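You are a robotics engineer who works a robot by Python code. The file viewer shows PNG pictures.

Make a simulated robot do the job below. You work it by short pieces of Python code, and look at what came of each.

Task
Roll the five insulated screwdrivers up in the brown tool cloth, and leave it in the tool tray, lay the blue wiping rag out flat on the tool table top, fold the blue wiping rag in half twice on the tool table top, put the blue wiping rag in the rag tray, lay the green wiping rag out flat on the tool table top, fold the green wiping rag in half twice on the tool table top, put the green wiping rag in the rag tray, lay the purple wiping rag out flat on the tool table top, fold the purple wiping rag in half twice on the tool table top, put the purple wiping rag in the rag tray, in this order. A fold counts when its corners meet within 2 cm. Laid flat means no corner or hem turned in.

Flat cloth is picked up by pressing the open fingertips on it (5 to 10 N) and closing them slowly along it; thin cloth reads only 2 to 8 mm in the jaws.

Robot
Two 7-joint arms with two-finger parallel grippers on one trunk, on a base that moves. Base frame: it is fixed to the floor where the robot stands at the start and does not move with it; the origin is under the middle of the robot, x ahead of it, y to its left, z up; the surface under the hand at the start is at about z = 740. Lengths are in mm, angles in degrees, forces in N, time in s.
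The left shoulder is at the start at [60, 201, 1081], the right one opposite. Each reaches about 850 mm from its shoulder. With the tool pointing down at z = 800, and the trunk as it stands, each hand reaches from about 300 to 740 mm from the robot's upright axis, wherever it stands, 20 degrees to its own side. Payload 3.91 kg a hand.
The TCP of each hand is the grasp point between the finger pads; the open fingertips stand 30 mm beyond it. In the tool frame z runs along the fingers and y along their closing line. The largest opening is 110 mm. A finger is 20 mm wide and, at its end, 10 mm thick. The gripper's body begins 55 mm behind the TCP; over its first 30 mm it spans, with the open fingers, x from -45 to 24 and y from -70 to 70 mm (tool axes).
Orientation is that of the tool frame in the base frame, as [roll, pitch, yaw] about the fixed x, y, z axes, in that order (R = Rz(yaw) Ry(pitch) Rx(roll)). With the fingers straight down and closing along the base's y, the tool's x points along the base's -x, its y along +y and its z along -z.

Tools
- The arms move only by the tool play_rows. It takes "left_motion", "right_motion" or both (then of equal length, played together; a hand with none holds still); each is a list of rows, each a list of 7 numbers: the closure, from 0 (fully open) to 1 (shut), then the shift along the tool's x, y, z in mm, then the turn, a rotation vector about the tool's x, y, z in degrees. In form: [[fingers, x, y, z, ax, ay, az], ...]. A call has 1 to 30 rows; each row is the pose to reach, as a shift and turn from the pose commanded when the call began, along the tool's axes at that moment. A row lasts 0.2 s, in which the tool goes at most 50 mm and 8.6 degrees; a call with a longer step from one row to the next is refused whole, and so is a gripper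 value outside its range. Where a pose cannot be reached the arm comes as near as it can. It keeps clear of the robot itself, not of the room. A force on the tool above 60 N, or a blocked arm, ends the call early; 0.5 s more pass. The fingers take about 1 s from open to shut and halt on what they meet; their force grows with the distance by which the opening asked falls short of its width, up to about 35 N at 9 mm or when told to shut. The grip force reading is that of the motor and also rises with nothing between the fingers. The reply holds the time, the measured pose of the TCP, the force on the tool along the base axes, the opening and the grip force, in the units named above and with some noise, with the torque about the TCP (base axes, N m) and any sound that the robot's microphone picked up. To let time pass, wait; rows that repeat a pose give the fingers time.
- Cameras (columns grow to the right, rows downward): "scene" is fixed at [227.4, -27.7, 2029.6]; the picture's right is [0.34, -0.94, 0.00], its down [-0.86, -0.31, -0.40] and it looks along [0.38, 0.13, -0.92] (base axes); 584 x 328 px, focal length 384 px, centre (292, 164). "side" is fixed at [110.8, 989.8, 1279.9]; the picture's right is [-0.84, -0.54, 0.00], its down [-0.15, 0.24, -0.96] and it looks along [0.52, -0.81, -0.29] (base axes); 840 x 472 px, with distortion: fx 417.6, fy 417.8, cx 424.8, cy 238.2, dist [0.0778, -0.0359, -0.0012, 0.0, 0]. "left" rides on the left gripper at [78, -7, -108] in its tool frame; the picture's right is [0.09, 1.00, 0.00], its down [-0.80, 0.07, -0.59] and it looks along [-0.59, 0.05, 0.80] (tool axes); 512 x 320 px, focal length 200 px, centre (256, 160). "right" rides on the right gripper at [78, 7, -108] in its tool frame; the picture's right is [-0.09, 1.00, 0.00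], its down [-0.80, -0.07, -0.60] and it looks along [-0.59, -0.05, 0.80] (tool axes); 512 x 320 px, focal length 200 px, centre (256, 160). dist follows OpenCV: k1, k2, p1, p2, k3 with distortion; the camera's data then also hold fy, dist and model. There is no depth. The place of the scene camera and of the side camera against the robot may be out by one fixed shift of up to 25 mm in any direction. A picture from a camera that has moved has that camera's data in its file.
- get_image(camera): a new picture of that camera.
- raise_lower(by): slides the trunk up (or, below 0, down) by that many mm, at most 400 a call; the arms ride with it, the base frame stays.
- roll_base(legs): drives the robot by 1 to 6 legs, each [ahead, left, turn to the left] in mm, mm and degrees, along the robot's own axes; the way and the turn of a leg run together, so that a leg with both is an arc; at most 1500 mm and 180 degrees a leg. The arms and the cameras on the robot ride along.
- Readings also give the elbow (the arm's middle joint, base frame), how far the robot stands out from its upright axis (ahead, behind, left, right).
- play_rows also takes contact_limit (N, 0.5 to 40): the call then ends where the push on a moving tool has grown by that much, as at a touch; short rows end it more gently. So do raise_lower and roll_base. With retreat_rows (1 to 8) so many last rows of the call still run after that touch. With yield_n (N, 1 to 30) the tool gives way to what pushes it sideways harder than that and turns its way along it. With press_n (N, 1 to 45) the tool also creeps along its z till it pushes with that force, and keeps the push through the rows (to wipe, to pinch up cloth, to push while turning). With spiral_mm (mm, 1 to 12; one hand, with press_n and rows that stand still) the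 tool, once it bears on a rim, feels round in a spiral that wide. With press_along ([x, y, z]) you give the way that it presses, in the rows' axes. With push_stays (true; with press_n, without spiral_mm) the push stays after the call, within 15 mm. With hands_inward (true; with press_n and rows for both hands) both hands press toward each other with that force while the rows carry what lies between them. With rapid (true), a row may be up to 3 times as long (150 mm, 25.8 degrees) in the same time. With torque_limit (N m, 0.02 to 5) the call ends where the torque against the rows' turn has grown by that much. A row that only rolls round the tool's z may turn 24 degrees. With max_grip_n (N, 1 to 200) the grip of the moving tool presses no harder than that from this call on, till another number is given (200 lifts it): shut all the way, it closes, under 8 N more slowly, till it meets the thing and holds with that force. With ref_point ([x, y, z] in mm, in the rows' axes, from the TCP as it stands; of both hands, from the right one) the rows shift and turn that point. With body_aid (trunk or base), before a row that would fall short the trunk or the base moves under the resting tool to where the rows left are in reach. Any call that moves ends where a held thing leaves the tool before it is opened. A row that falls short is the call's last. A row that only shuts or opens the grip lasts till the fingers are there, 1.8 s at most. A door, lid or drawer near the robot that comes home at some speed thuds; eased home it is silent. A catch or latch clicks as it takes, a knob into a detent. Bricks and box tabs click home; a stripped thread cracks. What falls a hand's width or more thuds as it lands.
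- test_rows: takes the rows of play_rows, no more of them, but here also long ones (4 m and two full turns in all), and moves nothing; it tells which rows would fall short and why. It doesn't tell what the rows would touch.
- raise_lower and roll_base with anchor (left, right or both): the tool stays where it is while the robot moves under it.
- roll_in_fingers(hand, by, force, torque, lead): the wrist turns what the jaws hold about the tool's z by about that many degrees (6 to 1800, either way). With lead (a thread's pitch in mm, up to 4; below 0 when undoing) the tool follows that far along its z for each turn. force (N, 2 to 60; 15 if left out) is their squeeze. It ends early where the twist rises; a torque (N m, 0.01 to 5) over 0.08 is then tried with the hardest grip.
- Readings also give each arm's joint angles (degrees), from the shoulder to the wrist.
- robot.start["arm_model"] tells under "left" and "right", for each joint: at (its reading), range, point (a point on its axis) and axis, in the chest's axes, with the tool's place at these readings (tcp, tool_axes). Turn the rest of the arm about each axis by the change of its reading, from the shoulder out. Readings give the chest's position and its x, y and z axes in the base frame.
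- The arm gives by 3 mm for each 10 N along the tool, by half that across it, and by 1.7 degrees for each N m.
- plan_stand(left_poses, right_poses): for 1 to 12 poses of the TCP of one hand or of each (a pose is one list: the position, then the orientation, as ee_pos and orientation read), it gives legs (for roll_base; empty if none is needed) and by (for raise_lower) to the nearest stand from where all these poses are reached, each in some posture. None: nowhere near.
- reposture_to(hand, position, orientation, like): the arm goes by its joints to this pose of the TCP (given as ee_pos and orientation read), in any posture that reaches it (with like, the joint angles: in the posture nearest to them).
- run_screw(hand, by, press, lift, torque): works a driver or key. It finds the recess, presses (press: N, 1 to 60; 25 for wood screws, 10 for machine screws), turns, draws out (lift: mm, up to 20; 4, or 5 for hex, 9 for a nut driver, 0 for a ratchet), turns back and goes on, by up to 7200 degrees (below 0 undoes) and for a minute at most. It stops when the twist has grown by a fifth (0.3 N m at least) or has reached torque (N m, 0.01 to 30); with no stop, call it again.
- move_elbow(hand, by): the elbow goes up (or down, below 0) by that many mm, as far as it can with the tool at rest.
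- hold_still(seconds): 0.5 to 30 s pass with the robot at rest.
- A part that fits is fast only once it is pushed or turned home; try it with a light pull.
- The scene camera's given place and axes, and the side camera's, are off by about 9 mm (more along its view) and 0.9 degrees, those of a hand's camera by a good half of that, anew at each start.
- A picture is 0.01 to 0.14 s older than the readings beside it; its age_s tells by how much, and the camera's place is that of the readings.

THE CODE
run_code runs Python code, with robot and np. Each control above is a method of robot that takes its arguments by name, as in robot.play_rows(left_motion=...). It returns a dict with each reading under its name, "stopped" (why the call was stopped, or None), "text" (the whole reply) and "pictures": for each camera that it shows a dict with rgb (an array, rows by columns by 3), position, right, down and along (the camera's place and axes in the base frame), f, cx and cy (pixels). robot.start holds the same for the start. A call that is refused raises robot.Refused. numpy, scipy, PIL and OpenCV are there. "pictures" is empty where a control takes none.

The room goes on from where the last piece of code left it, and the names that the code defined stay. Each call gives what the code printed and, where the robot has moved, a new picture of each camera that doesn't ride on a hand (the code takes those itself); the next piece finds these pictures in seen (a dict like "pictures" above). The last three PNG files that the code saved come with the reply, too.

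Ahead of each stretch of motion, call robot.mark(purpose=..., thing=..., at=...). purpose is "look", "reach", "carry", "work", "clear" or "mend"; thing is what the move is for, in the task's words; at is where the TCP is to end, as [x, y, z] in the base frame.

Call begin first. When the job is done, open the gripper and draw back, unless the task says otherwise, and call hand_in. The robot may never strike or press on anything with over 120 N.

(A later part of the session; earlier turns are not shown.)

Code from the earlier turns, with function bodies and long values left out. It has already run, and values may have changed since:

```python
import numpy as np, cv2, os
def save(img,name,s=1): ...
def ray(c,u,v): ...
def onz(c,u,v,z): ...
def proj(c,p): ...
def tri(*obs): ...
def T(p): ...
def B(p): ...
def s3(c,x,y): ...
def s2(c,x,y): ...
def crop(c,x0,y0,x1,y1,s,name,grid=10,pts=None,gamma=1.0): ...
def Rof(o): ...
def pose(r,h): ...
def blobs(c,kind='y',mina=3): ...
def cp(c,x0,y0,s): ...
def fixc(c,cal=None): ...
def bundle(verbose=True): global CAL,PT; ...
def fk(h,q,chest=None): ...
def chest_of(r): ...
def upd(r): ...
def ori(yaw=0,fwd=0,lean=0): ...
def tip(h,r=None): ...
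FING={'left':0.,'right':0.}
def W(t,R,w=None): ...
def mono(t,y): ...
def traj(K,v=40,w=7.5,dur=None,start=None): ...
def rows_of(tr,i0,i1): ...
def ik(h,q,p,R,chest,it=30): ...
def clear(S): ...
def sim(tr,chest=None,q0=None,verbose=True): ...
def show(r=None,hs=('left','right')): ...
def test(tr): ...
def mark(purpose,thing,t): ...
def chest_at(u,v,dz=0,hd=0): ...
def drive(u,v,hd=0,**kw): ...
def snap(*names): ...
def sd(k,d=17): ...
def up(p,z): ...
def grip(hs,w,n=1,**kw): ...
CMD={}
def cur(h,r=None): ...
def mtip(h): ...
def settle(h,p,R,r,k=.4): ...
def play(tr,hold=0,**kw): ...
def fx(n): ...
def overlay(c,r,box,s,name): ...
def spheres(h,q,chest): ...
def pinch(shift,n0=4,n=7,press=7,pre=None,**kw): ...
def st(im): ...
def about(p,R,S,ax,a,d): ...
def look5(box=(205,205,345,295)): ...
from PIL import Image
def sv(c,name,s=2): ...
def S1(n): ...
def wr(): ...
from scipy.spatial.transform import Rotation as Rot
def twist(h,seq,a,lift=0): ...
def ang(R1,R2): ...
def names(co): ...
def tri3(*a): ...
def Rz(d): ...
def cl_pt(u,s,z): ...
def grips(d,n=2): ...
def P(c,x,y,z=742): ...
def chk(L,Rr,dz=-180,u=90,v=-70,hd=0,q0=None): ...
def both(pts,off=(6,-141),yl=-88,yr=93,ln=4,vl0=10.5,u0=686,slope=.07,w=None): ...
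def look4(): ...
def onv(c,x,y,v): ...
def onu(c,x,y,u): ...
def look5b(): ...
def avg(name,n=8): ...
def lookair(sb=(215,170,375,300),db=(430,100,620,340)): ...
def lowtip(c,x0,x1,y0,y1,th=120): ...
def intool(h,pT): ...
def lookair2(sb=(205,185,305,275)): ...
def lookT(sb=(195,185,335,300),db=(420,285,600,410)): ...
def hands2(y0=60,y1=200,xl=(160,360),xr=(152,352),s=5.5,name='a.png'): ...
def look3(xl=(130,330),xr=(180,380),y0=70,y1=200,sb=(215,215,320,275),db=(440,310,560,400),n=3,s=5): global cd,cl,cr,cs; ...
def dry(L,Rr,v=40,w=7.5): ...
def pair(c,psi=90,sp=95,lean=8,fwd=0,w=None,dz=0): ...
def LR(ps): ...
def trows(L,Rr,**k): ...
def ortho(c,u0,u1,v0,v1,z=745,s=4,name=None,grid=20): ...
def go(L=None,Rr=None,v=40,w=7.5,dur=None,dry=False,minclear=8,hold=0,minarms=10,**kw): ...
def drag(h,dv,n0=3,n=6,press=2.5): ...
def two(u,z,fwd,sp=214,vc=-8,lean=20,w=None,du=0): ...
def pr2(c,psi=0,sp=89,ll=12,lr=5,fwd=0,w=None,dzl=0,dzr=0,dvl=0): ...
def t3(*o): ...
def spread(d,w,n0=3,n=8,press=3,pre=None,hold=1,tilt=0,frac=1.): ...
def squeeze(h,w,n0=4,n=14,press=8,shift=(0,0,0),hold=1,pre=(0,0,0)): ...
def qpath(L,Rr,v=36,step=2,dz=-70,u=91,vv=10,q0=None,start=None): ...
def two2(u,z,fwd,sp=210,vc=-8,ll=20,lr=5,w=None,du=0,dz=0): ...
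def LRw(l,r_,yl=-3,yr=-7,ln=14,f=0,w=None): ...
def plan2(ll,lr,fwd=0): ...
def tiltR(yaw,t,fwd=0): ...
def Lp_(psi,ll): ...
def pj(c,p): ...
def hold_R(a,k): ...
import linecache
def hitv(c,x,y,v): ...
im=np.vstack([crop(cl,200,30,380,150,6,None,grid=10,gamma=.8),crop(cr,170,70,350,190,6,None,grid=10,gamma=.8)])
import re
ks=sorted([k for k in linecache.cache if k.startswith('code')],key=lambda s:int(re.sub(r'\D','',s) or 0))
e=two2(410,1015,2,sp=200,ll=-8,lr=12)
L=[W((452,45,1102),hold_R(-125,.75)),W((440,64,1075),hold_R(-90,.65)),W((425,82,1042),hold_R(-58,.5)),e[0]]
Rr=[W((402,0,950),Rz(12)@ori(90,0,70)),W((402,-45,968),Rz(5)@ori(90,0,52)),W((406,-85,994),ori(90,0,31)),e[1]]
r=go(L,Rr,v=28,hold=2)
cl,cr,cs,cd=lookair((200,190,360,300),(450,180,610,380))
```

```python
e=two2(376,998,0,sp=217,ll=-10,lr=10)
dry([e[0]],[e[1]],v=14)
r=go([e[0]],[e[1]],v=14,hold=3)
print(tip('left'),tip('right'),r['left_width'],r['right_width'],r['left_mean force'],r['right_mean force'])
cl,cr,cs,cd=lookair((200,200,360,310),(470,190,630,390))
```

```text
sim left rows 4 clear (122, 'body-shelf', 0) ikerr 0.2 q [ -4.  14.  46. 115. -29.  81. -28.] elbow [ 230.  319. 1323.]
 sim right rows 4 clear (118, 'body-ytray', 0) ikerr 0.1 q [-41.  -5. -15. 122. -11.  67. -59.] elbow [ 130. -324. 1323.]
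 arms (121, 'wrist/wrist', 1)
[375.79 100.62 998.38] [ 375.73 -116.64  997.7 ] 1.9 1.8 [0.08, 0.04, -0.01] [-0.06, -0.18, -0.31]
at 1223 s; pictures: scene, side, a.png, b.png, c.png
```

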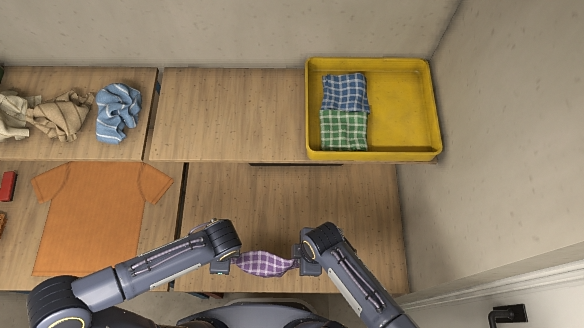

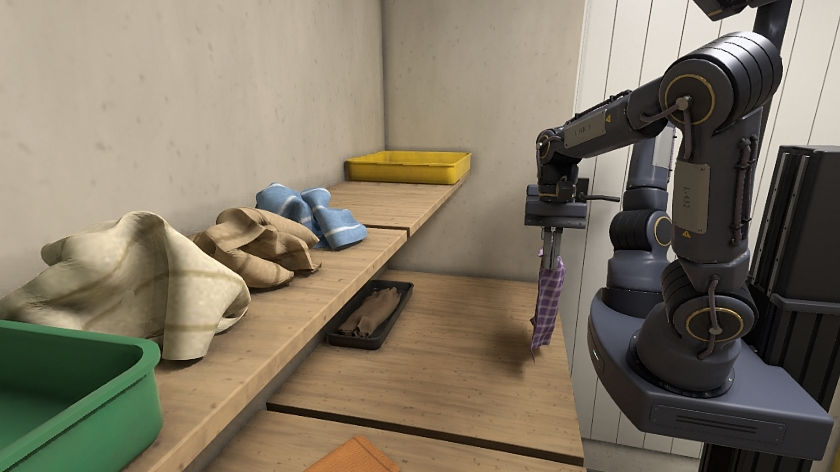

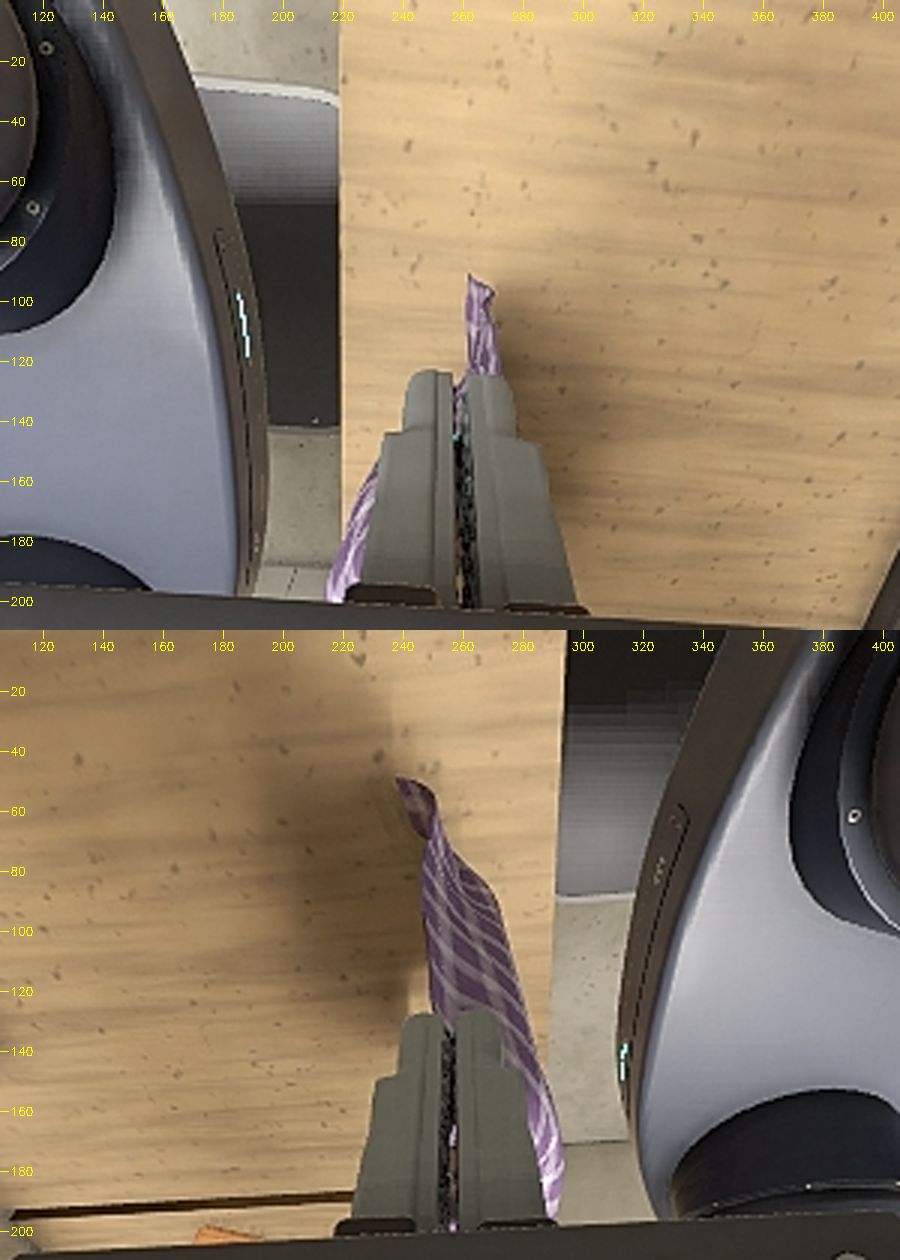

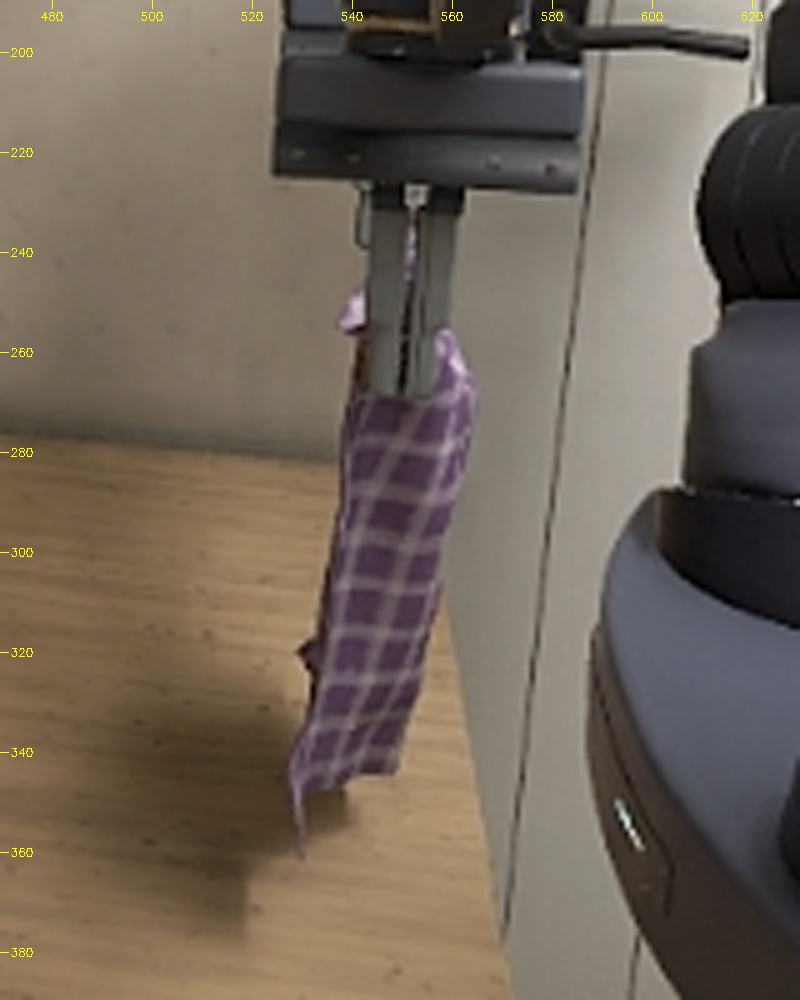

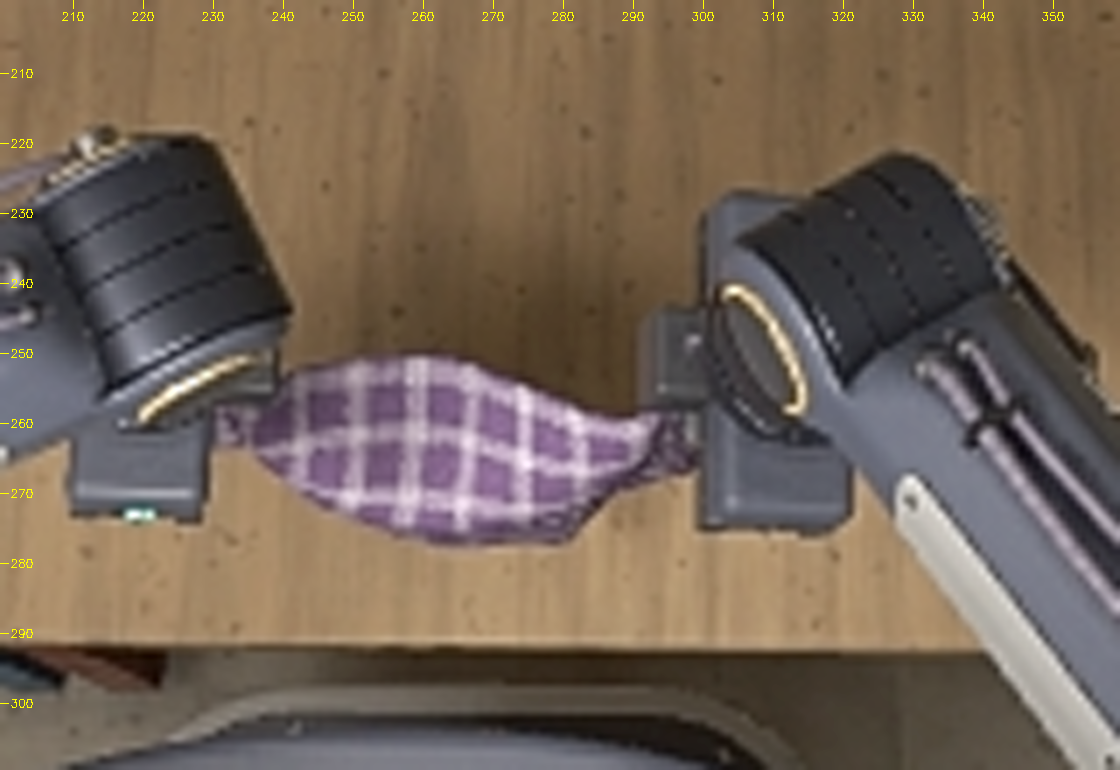

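```python
print(t3((cl,262,91),(cd,530,361)))
print(t3((cr,237.5,49),(cd,529.5,320)))
print(hitv(cd,548,344,0),hitv(cd,537,255,10))
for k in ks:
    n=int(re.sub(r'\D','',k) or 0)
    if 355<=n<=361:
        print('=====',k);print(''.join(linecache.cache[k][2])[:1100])
```

```text
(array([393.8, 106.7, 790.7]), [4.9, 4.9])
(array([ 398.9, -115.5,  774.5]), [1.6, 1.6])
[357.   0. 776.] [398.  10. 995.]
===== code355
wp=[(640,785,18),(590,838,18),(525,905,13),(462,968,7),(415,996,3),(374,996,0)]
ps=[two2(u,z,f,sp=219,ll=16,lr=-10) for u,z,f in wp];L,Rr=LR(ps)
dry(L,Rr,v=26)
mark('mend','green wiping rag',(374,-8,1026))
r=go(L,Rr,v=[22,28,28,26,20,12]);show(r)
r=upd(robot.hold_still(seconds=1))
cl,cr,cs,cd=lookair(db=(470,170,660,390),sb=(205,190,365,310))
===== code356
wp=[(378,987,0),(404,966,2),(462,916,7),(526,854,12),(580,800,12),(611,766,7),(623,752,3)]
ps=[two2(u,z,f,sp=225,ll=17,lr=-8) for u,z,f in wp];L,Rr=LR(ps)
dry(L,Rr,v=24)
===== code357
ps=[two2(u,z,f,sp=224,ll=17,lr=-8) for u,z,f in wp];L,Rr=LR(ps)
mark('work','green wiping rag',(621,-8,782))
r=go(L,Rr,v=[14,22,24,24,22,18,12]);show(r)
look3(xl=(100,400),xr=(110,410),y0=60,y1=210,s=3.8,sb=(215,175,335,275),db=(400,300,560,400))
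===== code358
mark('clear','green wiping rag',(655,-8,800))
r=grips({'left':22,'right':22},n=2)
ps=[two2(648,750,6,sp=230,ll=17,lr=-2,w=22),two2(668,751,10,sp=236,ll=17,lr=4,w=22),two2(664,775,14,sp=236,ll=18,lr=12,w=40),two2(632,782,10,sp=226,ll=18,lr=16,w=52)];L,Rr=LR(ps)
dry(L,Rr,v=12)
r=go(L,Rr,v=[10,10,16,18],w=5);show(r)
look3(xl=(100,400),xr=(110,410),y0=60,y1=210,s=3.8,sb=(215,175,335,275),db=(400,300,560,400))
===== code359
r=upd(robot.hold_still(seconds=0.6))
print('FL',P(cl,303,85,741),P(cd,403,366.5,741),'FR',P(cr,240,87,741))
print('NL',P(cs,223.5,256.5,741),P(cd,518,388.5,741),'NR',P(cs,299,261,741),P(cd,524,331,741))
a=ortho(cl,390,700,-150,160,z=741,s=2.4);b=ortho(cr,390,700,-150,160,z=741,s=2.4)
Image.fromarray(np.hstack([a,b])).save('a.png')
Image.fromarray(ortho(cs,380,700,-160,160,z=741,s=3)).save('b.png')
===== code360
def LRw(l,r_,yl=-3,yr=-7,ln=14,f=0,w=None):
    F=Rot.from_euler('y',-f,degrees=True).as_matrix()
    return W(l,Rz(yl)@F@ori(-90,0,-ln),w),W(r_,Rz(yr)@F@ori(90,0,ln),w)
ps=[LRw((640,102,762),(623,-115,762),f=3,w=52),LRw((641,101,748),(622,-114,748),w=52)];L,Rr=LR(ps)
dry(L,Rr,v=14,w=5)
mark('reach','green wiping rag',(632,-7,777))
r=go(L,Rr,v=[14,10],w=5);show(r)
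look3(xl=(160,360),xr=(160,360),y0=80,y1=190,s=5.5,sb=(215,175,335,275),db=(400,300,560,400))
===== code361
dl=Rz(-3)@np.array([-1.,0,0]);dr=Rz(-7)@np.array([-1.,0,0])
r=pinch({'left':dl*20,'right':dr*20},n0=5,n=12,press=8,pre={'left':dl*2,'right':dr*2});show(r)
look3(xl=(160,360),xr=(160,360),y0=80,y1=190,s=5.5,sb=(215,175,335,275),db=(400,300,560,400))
at 1223 s; pictures: none, as the robot has not moved
```

```python
wp=[(366,974,0),(400,955,2),(456,910,7),(518,850,12),(570,797,12),(600,765,7),(612,752,3)]
sps=[222,224,224,224,224,224,224]
ps=[two2(u,z,f,sp=s_,ll=-10,lr=12) for (u,z,f),s_ in zip(wp,sps)];L,Rr=LR(ps)
dry(L,Rr,v=24)
```

```text
sim left rows 16 clear (36, 'fore-shelf', 16) ikerr 0.0 q [ -0.  62.  25.  86. -63.  61. -32.] elbow [ 446.  267. 1163.]
 sim right rows 16 clear (34, 'fore-shelf', 16) ikerr 0.0 q [-10.  52. -12.  92.   3.  34. -91.] elbow [ 412. -221. 1225.]
 arms (121, 'wrist/wrist', 0)
at 1223 s; pictures: none, as the robot has not moved
```

```python
mark('work','purple wiping rag',(611,-8,782))
r=go(L,Rr,v=[14,16,22,24,22,18,12]);show(r)
look3(xl=(100,400),xr=(110,410),y0=60,y1=210,s=3.8,sb=(215,175,335,275),db=(400,300,560,400))
```

```text
left tip [610.51 103.99 753.71] w 1.9 g 35.4 F [ 0.86  0.33 -0.7 ] q [  0.  62.  25.  87. -64.  62. -31.] elb [ 444.  267. 1163.]
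right tip [ 611.89 -118.44  751.33] w 1.8 g 35.2 F [-0.14  0.79  0.5 ] q [ -9.  51. -12.  93.   2.  33. -90.] elb [ 415. -221. 1226.]
t 1227.5 stopped None chest [  91.69    9.52 1013.6 ]
at 1228 s; pictures: scene, side, a.png, b.png, c.png
```

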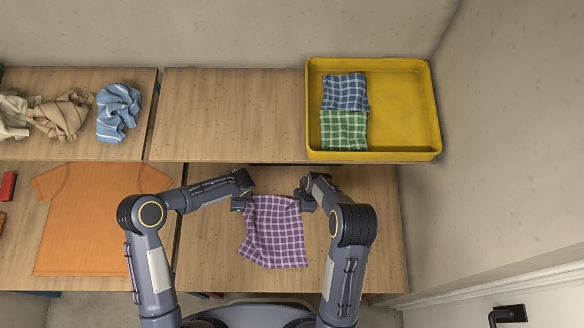

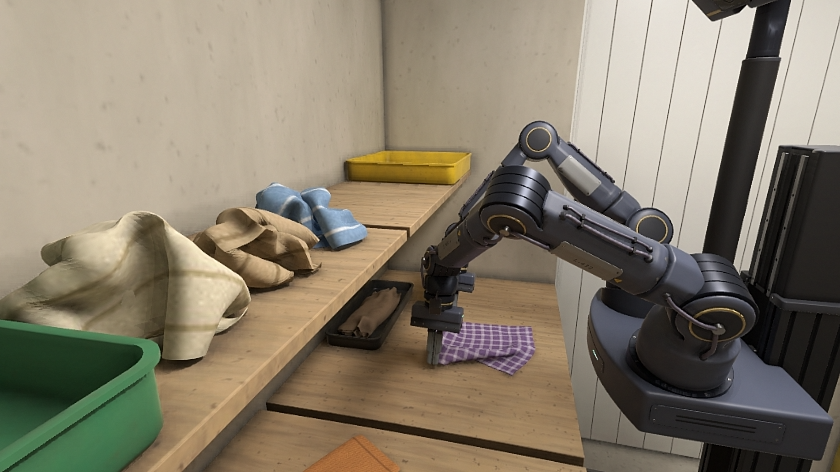

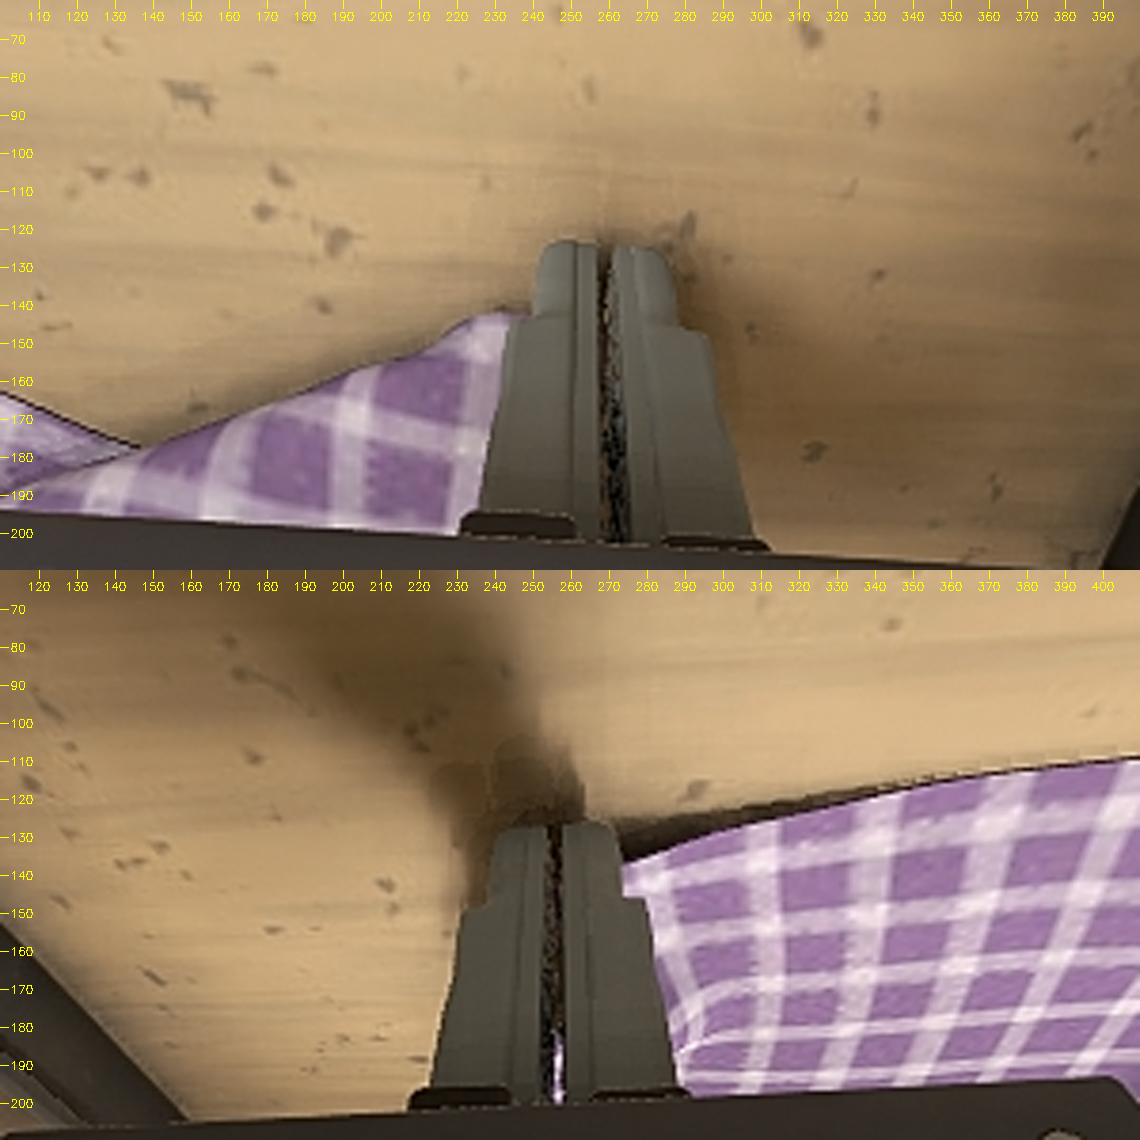

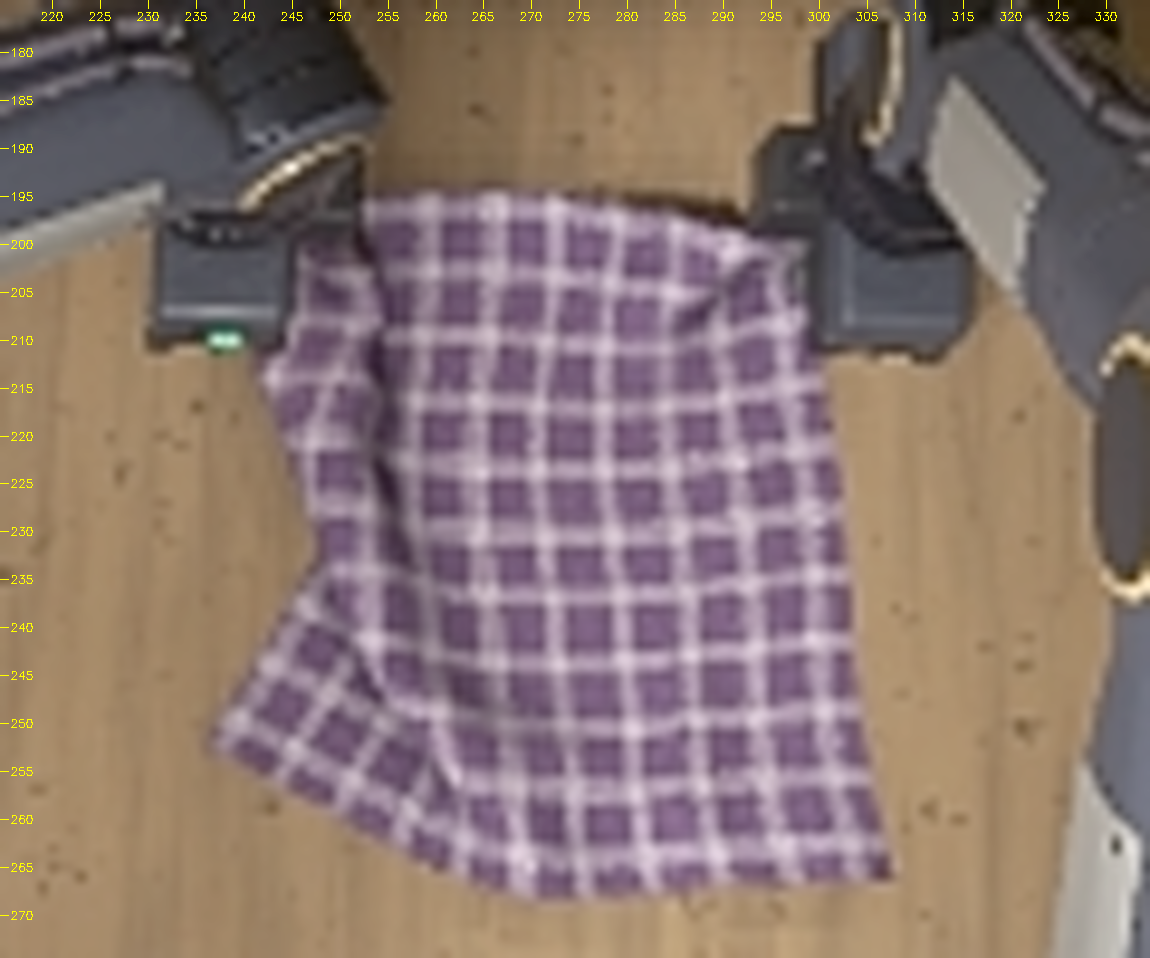

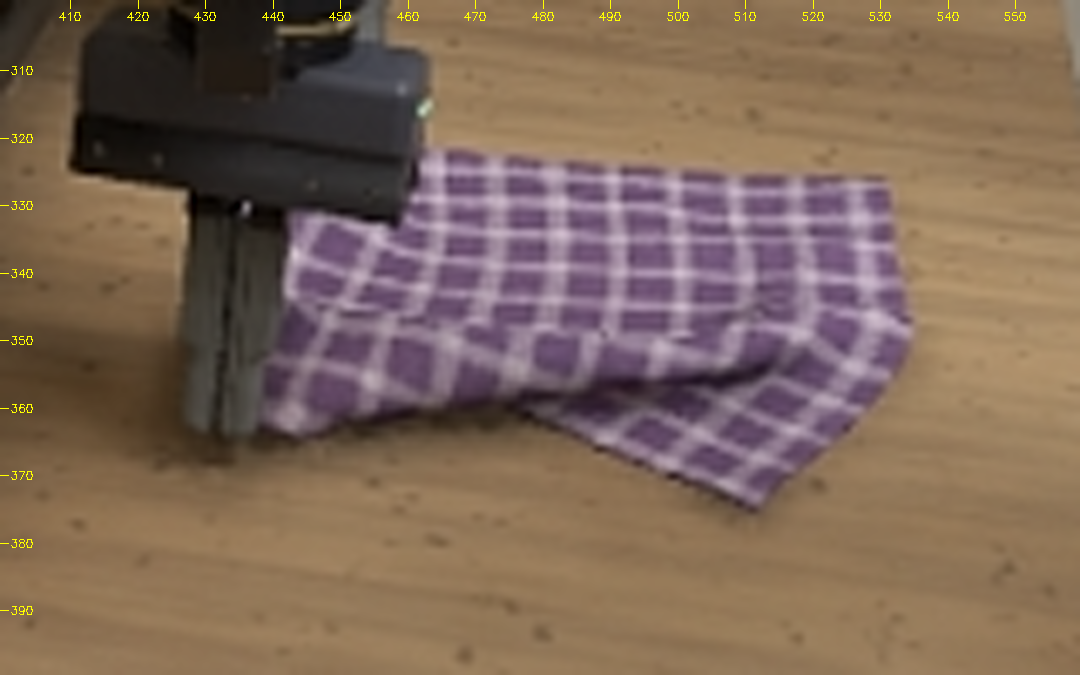

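```python
Image.fromarray(ortho(cs,350,680,-180,170,z=742,s=3.2)).save('a.png')
print('NL',P(cs,237,252.5,741),P(cd,512,375,741),'NR',P(cs,307.5,266.5,741),P(cd,531.5,326,741))
Image.fromarray(np.vstack([crop(cl,0,60,330,260,3.4,None,grid=20),crop(cr,182,60,512,260,3.4,None,grid=20)])).save('b.png')
crop(cd,425,315,545,385,9,'c.png',grid=10)
```

```text
NL [435.1  92.3 741. ] [433.2  90.6 741. ] NR [ 391.7 -143.8  741. ] [ 389.6 -148.1  741. ]
at 1228 s; pictures: a.png, b.png, c.png
```

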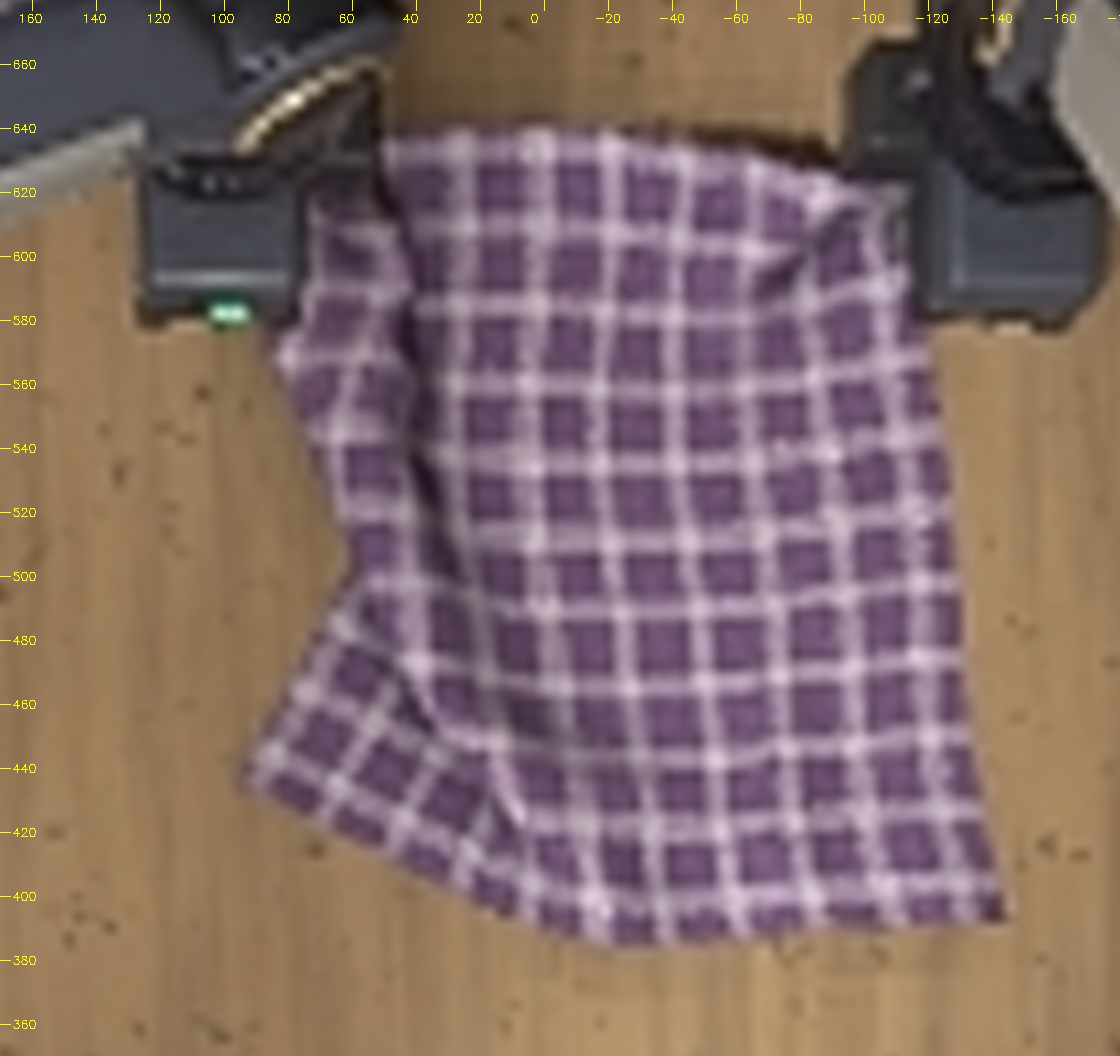

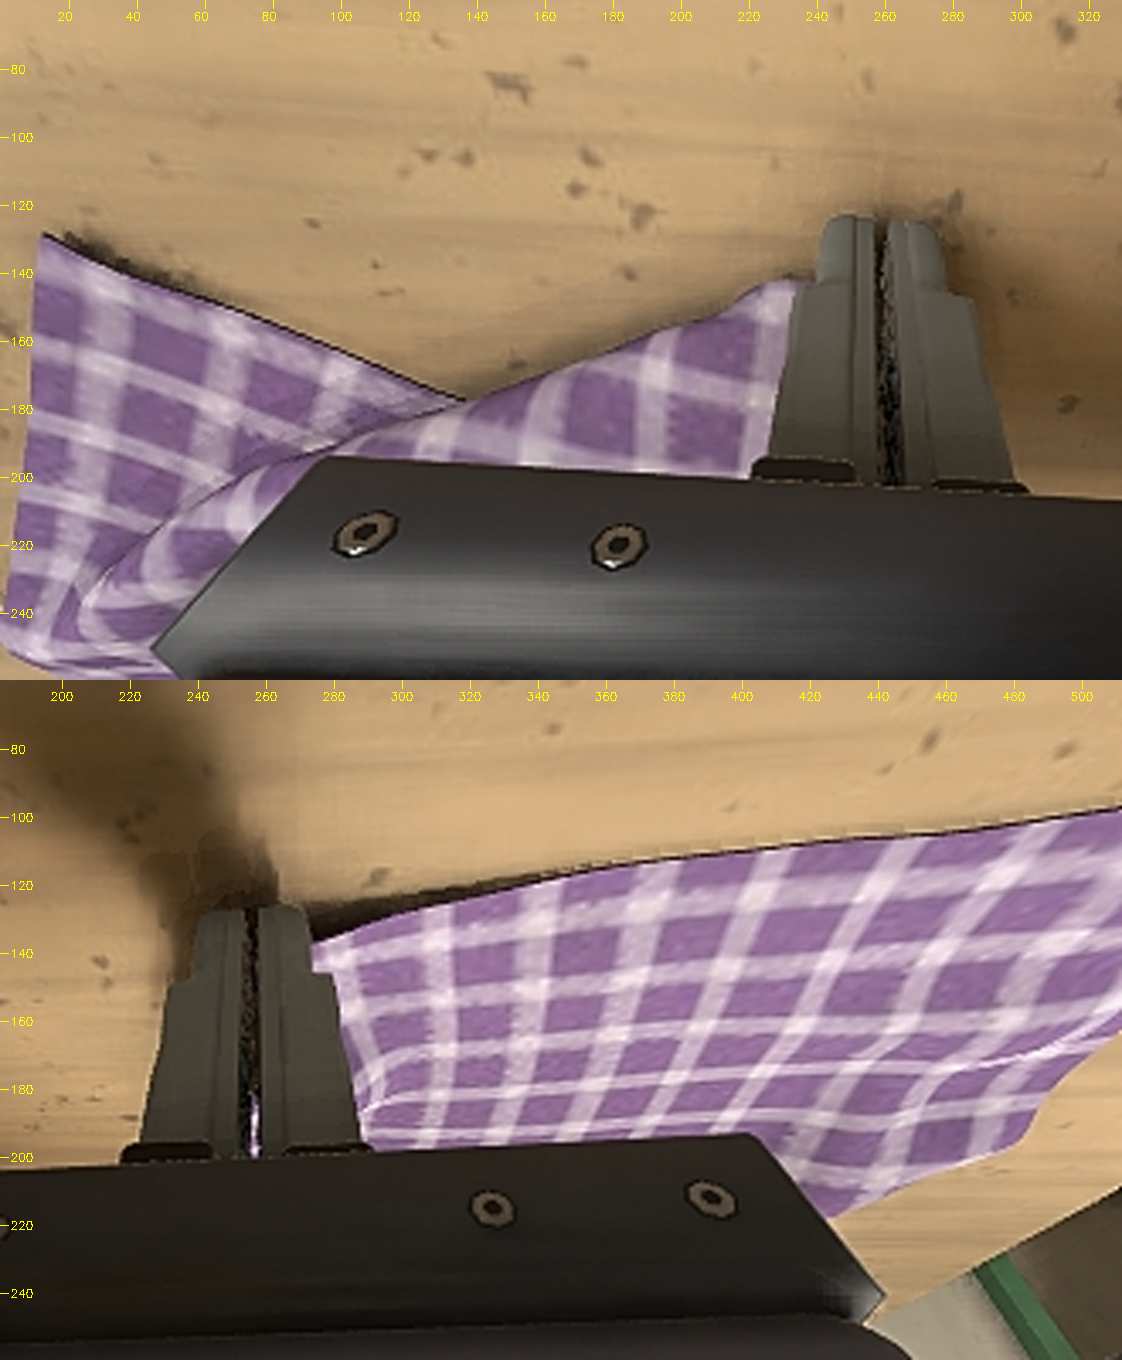

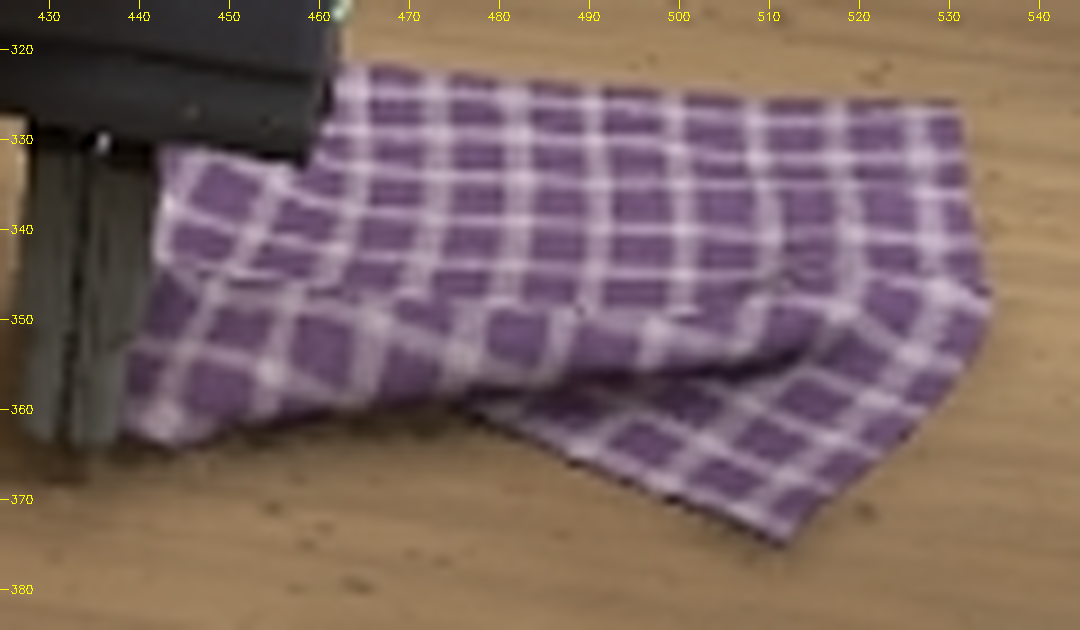

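```python
def Rr_(yaw=0,f=0,ln=12): return Rz(yaw)@Rot.from_euler('y',-f,degrees=True).as_matrix()@ori(90,0,ln)
Rr=[W((637,-122,750),Rr_(0,6),22),W((657,-125,751),Rr_(0,10),22),W((652,-124,778),Rr_(0,13),22),W((590,-95,805),Rr_(0,8,14),10),W((500,-5,805),Rr_(-5,2,16),0),W((450,62,772),Rr_(-10,0,14),0),W((447,68,750),Rr_(-10,0,12),0)]
dry(None,Rr,v=24)
```

```text
 sim right rows 17 clear (24, 'fore-shelf', 3) ikerr 0.1 q [-45.  55. -14. 113.  13.  16. -56.] elbow [ 347.  -76. 1263.]
 arms (3, 'body/body', 17)
at 1228 s; pictures: none, as the robot has not moved
```

```python
Rd=ori(35,8,6)
Rr=[W((637,-122,750),Rr_(0,6),22),W((657,-125,751),Rr_(0,10),22),W((652,-124,778),Rr_(0,13),22),W((585,-100,805),ori(78,9,12),10),W((490,-15,802),ori(50,9,9),0),W((447,60,772),Rd,0),W((445,66,750),Rd,0)]
dry(None,Rr+[W((400,88,744),ori(55,8,6),0)],v=24)
qpath(None,Rr,v=24,step=4)
```

```text
sim right rows 21 clear (25, 'fore-shelf', 2) ikerr 0.1 q [-66.  60. -23. 118.  24.  12. -27.] elbow [ 268.    1. 1265.]
 arms (40, 'body/body', 18)
r 0 [ 612. -119.  752.] e0 [ -9  52 -12  92   2  34 -90] (35, 'fore-shelf')
r 4 [ 647. -123.  784.] e0 [-11  48 -12  93   1  28 -90] (25, 'fore-shelf')
r 8 [563. -87. 805.] e0 [-24  41 -20 108   6  25 -70] (59, 'wrist-shelf')
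r 12 [496. -22. 802.] e0 [-45  43 -28 118  16  20 -44] (117, 'wrist-shelf')
r 16 [449.  56. 777.] e0 [-63  55 -31 116  27  20 -20] (117, 'body-table')
r 18 [445.  66. 750.] e0 [-61  59 -27 115  29  16 -20] (90, 'body-table')
at 1228 s; pictures: none, as the robot has not moved
```

```python
trows(None,Rr,v=24)
mark('mend','purple wiping rag',Rr[-1][0])
r=grips({'right':22},n=2)
r=go(None,Rr[:-1],v=[10,10,16,28,34,24]);show(r)
look3(xl=(0,300),xr=(110,410),y0=70,y1=220,s=3.8,sb=(215,175,335,275),db=(400,300,560,400))
```

```text
every row is in reach
left tip [610.5  104.25 753.81] w 1.9 g 35.3 F [-0.47  0.17  0.  ] q [  0.  62.  25.  87. -64.  62. -31.] elb [ 447.  270. 1162.]
right tip [447.33  59.88 770.76] w 0.0 g 27.5 F [-0.65 -0.94 -0.5 ] q [-64.  56. -31. 116.  30.  19. -21.] elb [ 273.  -16. 1273.]
t 1232.5 stopped None chest [  91.29    9.88 1013.4 ]
at 1233 s; pictures: scene, side, a.png, b.png, c.png
```

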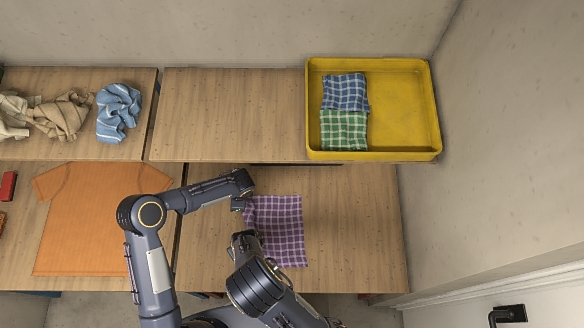

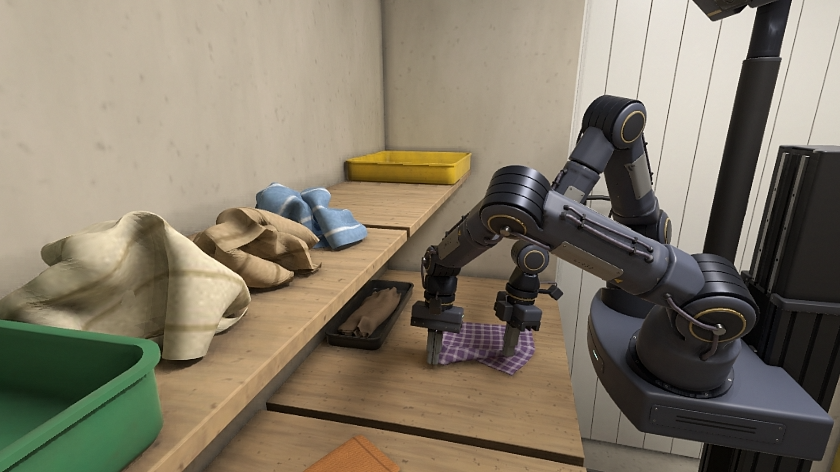

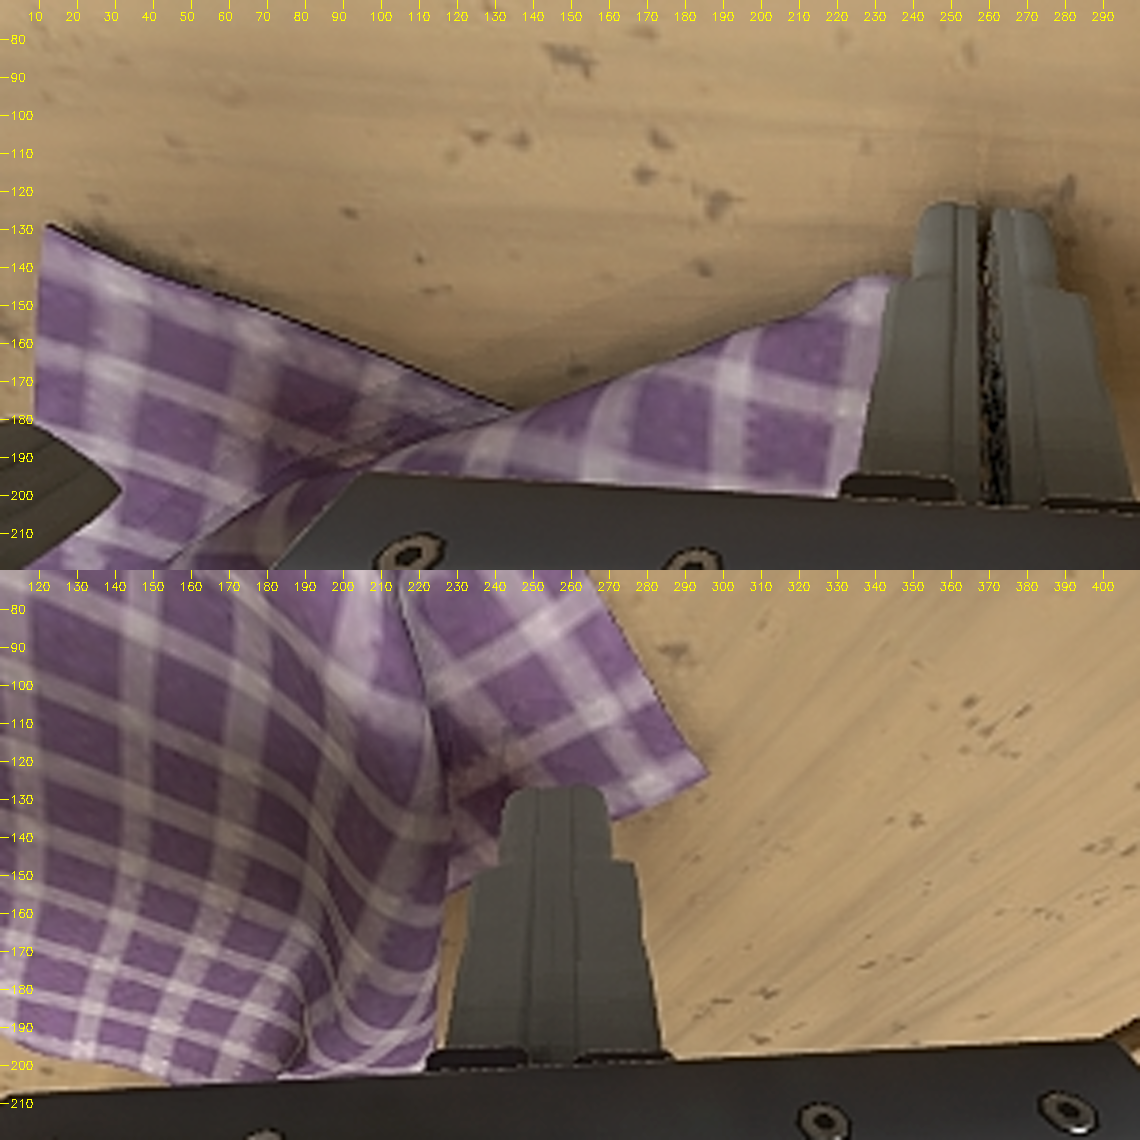

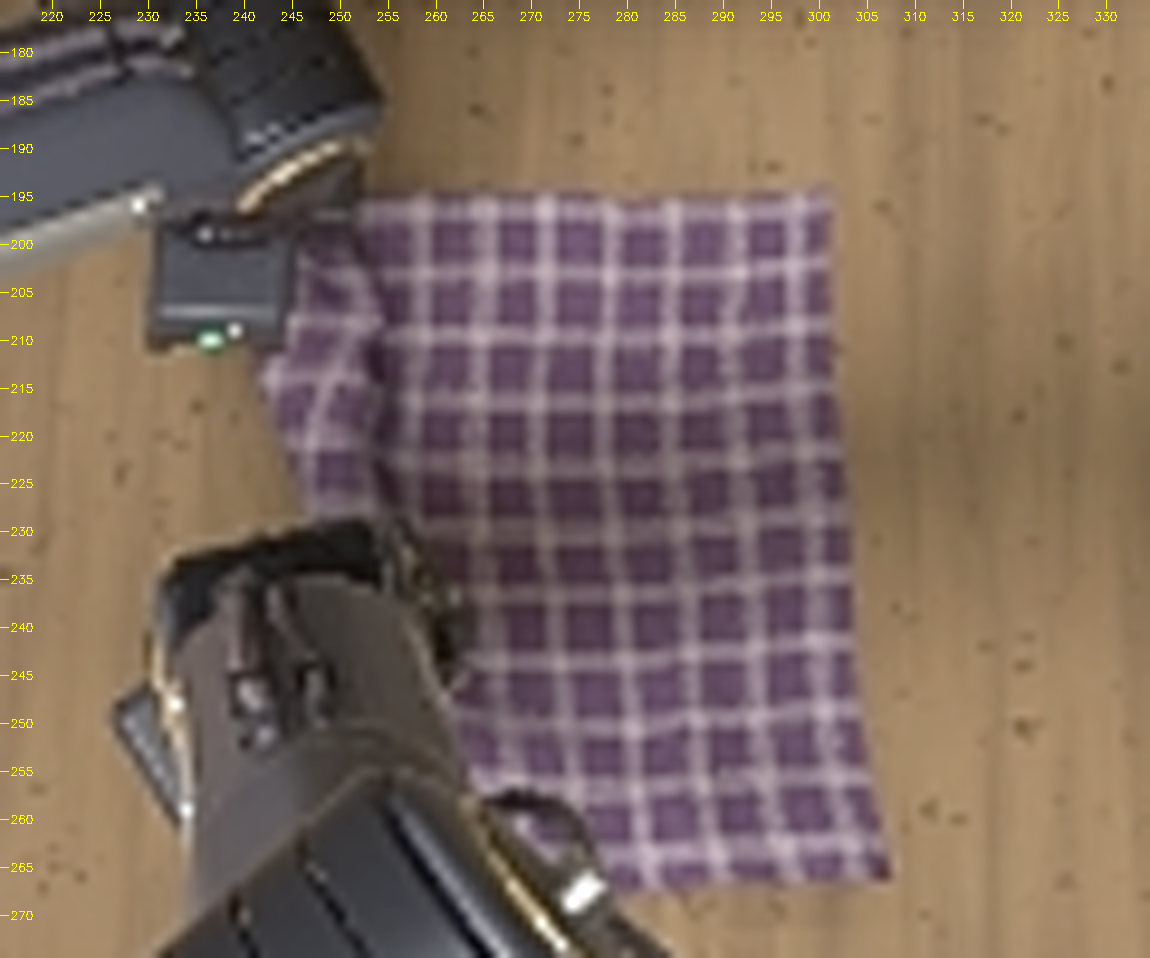

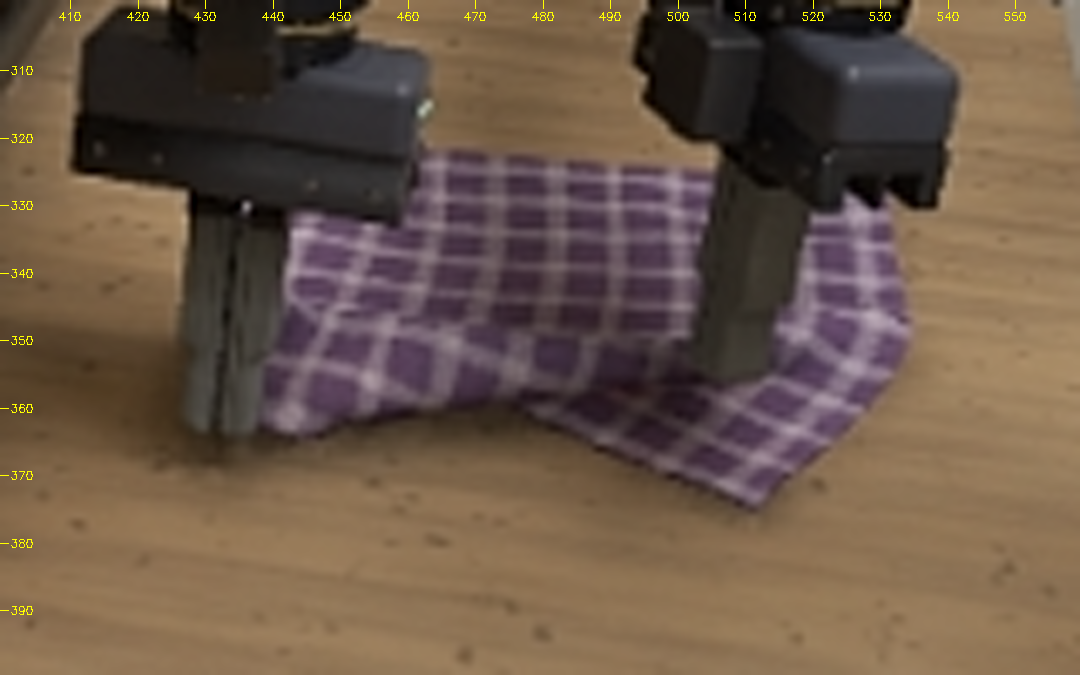

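```python
def dragrot(h,dv,rot,n0=3,n=10,press=3):
    p,R=cur(h);f=FING[h];t=p+30*R[:,2];rows=[[f,0,0,0,0,0,0]]*n0
    for k in range(1,n+1):
        Q=Rz(rot*k/n);R2=Q@R;p2=t+np.array(dv,float)*k/n-30*R2[:,2]
        rows.append([f,*[float(x) for x in R.T@(p2-p)],*[float(x) for x in np.degrees(Rot.from_matrix(R.T@R2).as_rotvec())]])
    r=upd(robot.play_rows(**{h+'_motion':rows},press_n=press,press_along=[float(x) for x in R.T@[0,0,-1.]]))
    CMD[h]=cur(h,r);return r
r=go(None,[W((444,68,747),Rd,0)],v=14)
r=dragrot('right',(-50,21,0),22,n0=4,n=11,press=3);show(r)
look3(xl=(0,300),xr=(110,410),y0=70,y1=220,s=3.8,sb=(215,175,335,275),db=(400,300,560,400))
```

```text
left tip [611.39 103.86 751.8 ] w 1.9 g 35.0 F [-1.38  0.6  -0.5 ] q [  0.  62.  25.  87. -64.  62. -31.] elb [ 447.  270. 1162.]
right tip [393.3   87.49 742.95] w 0.0 g 27.0 F [1.05 0.26 0.7 ] q [-61.  58. -19. 119.  23.  12. -31.] elb [ 290.  -12. 1264.]
t 1237.1 stopped None chest [  91.29    9.88 1013.4 ]
at 1237 s; pictures: scene, side, a.png, b.png, c.png
```

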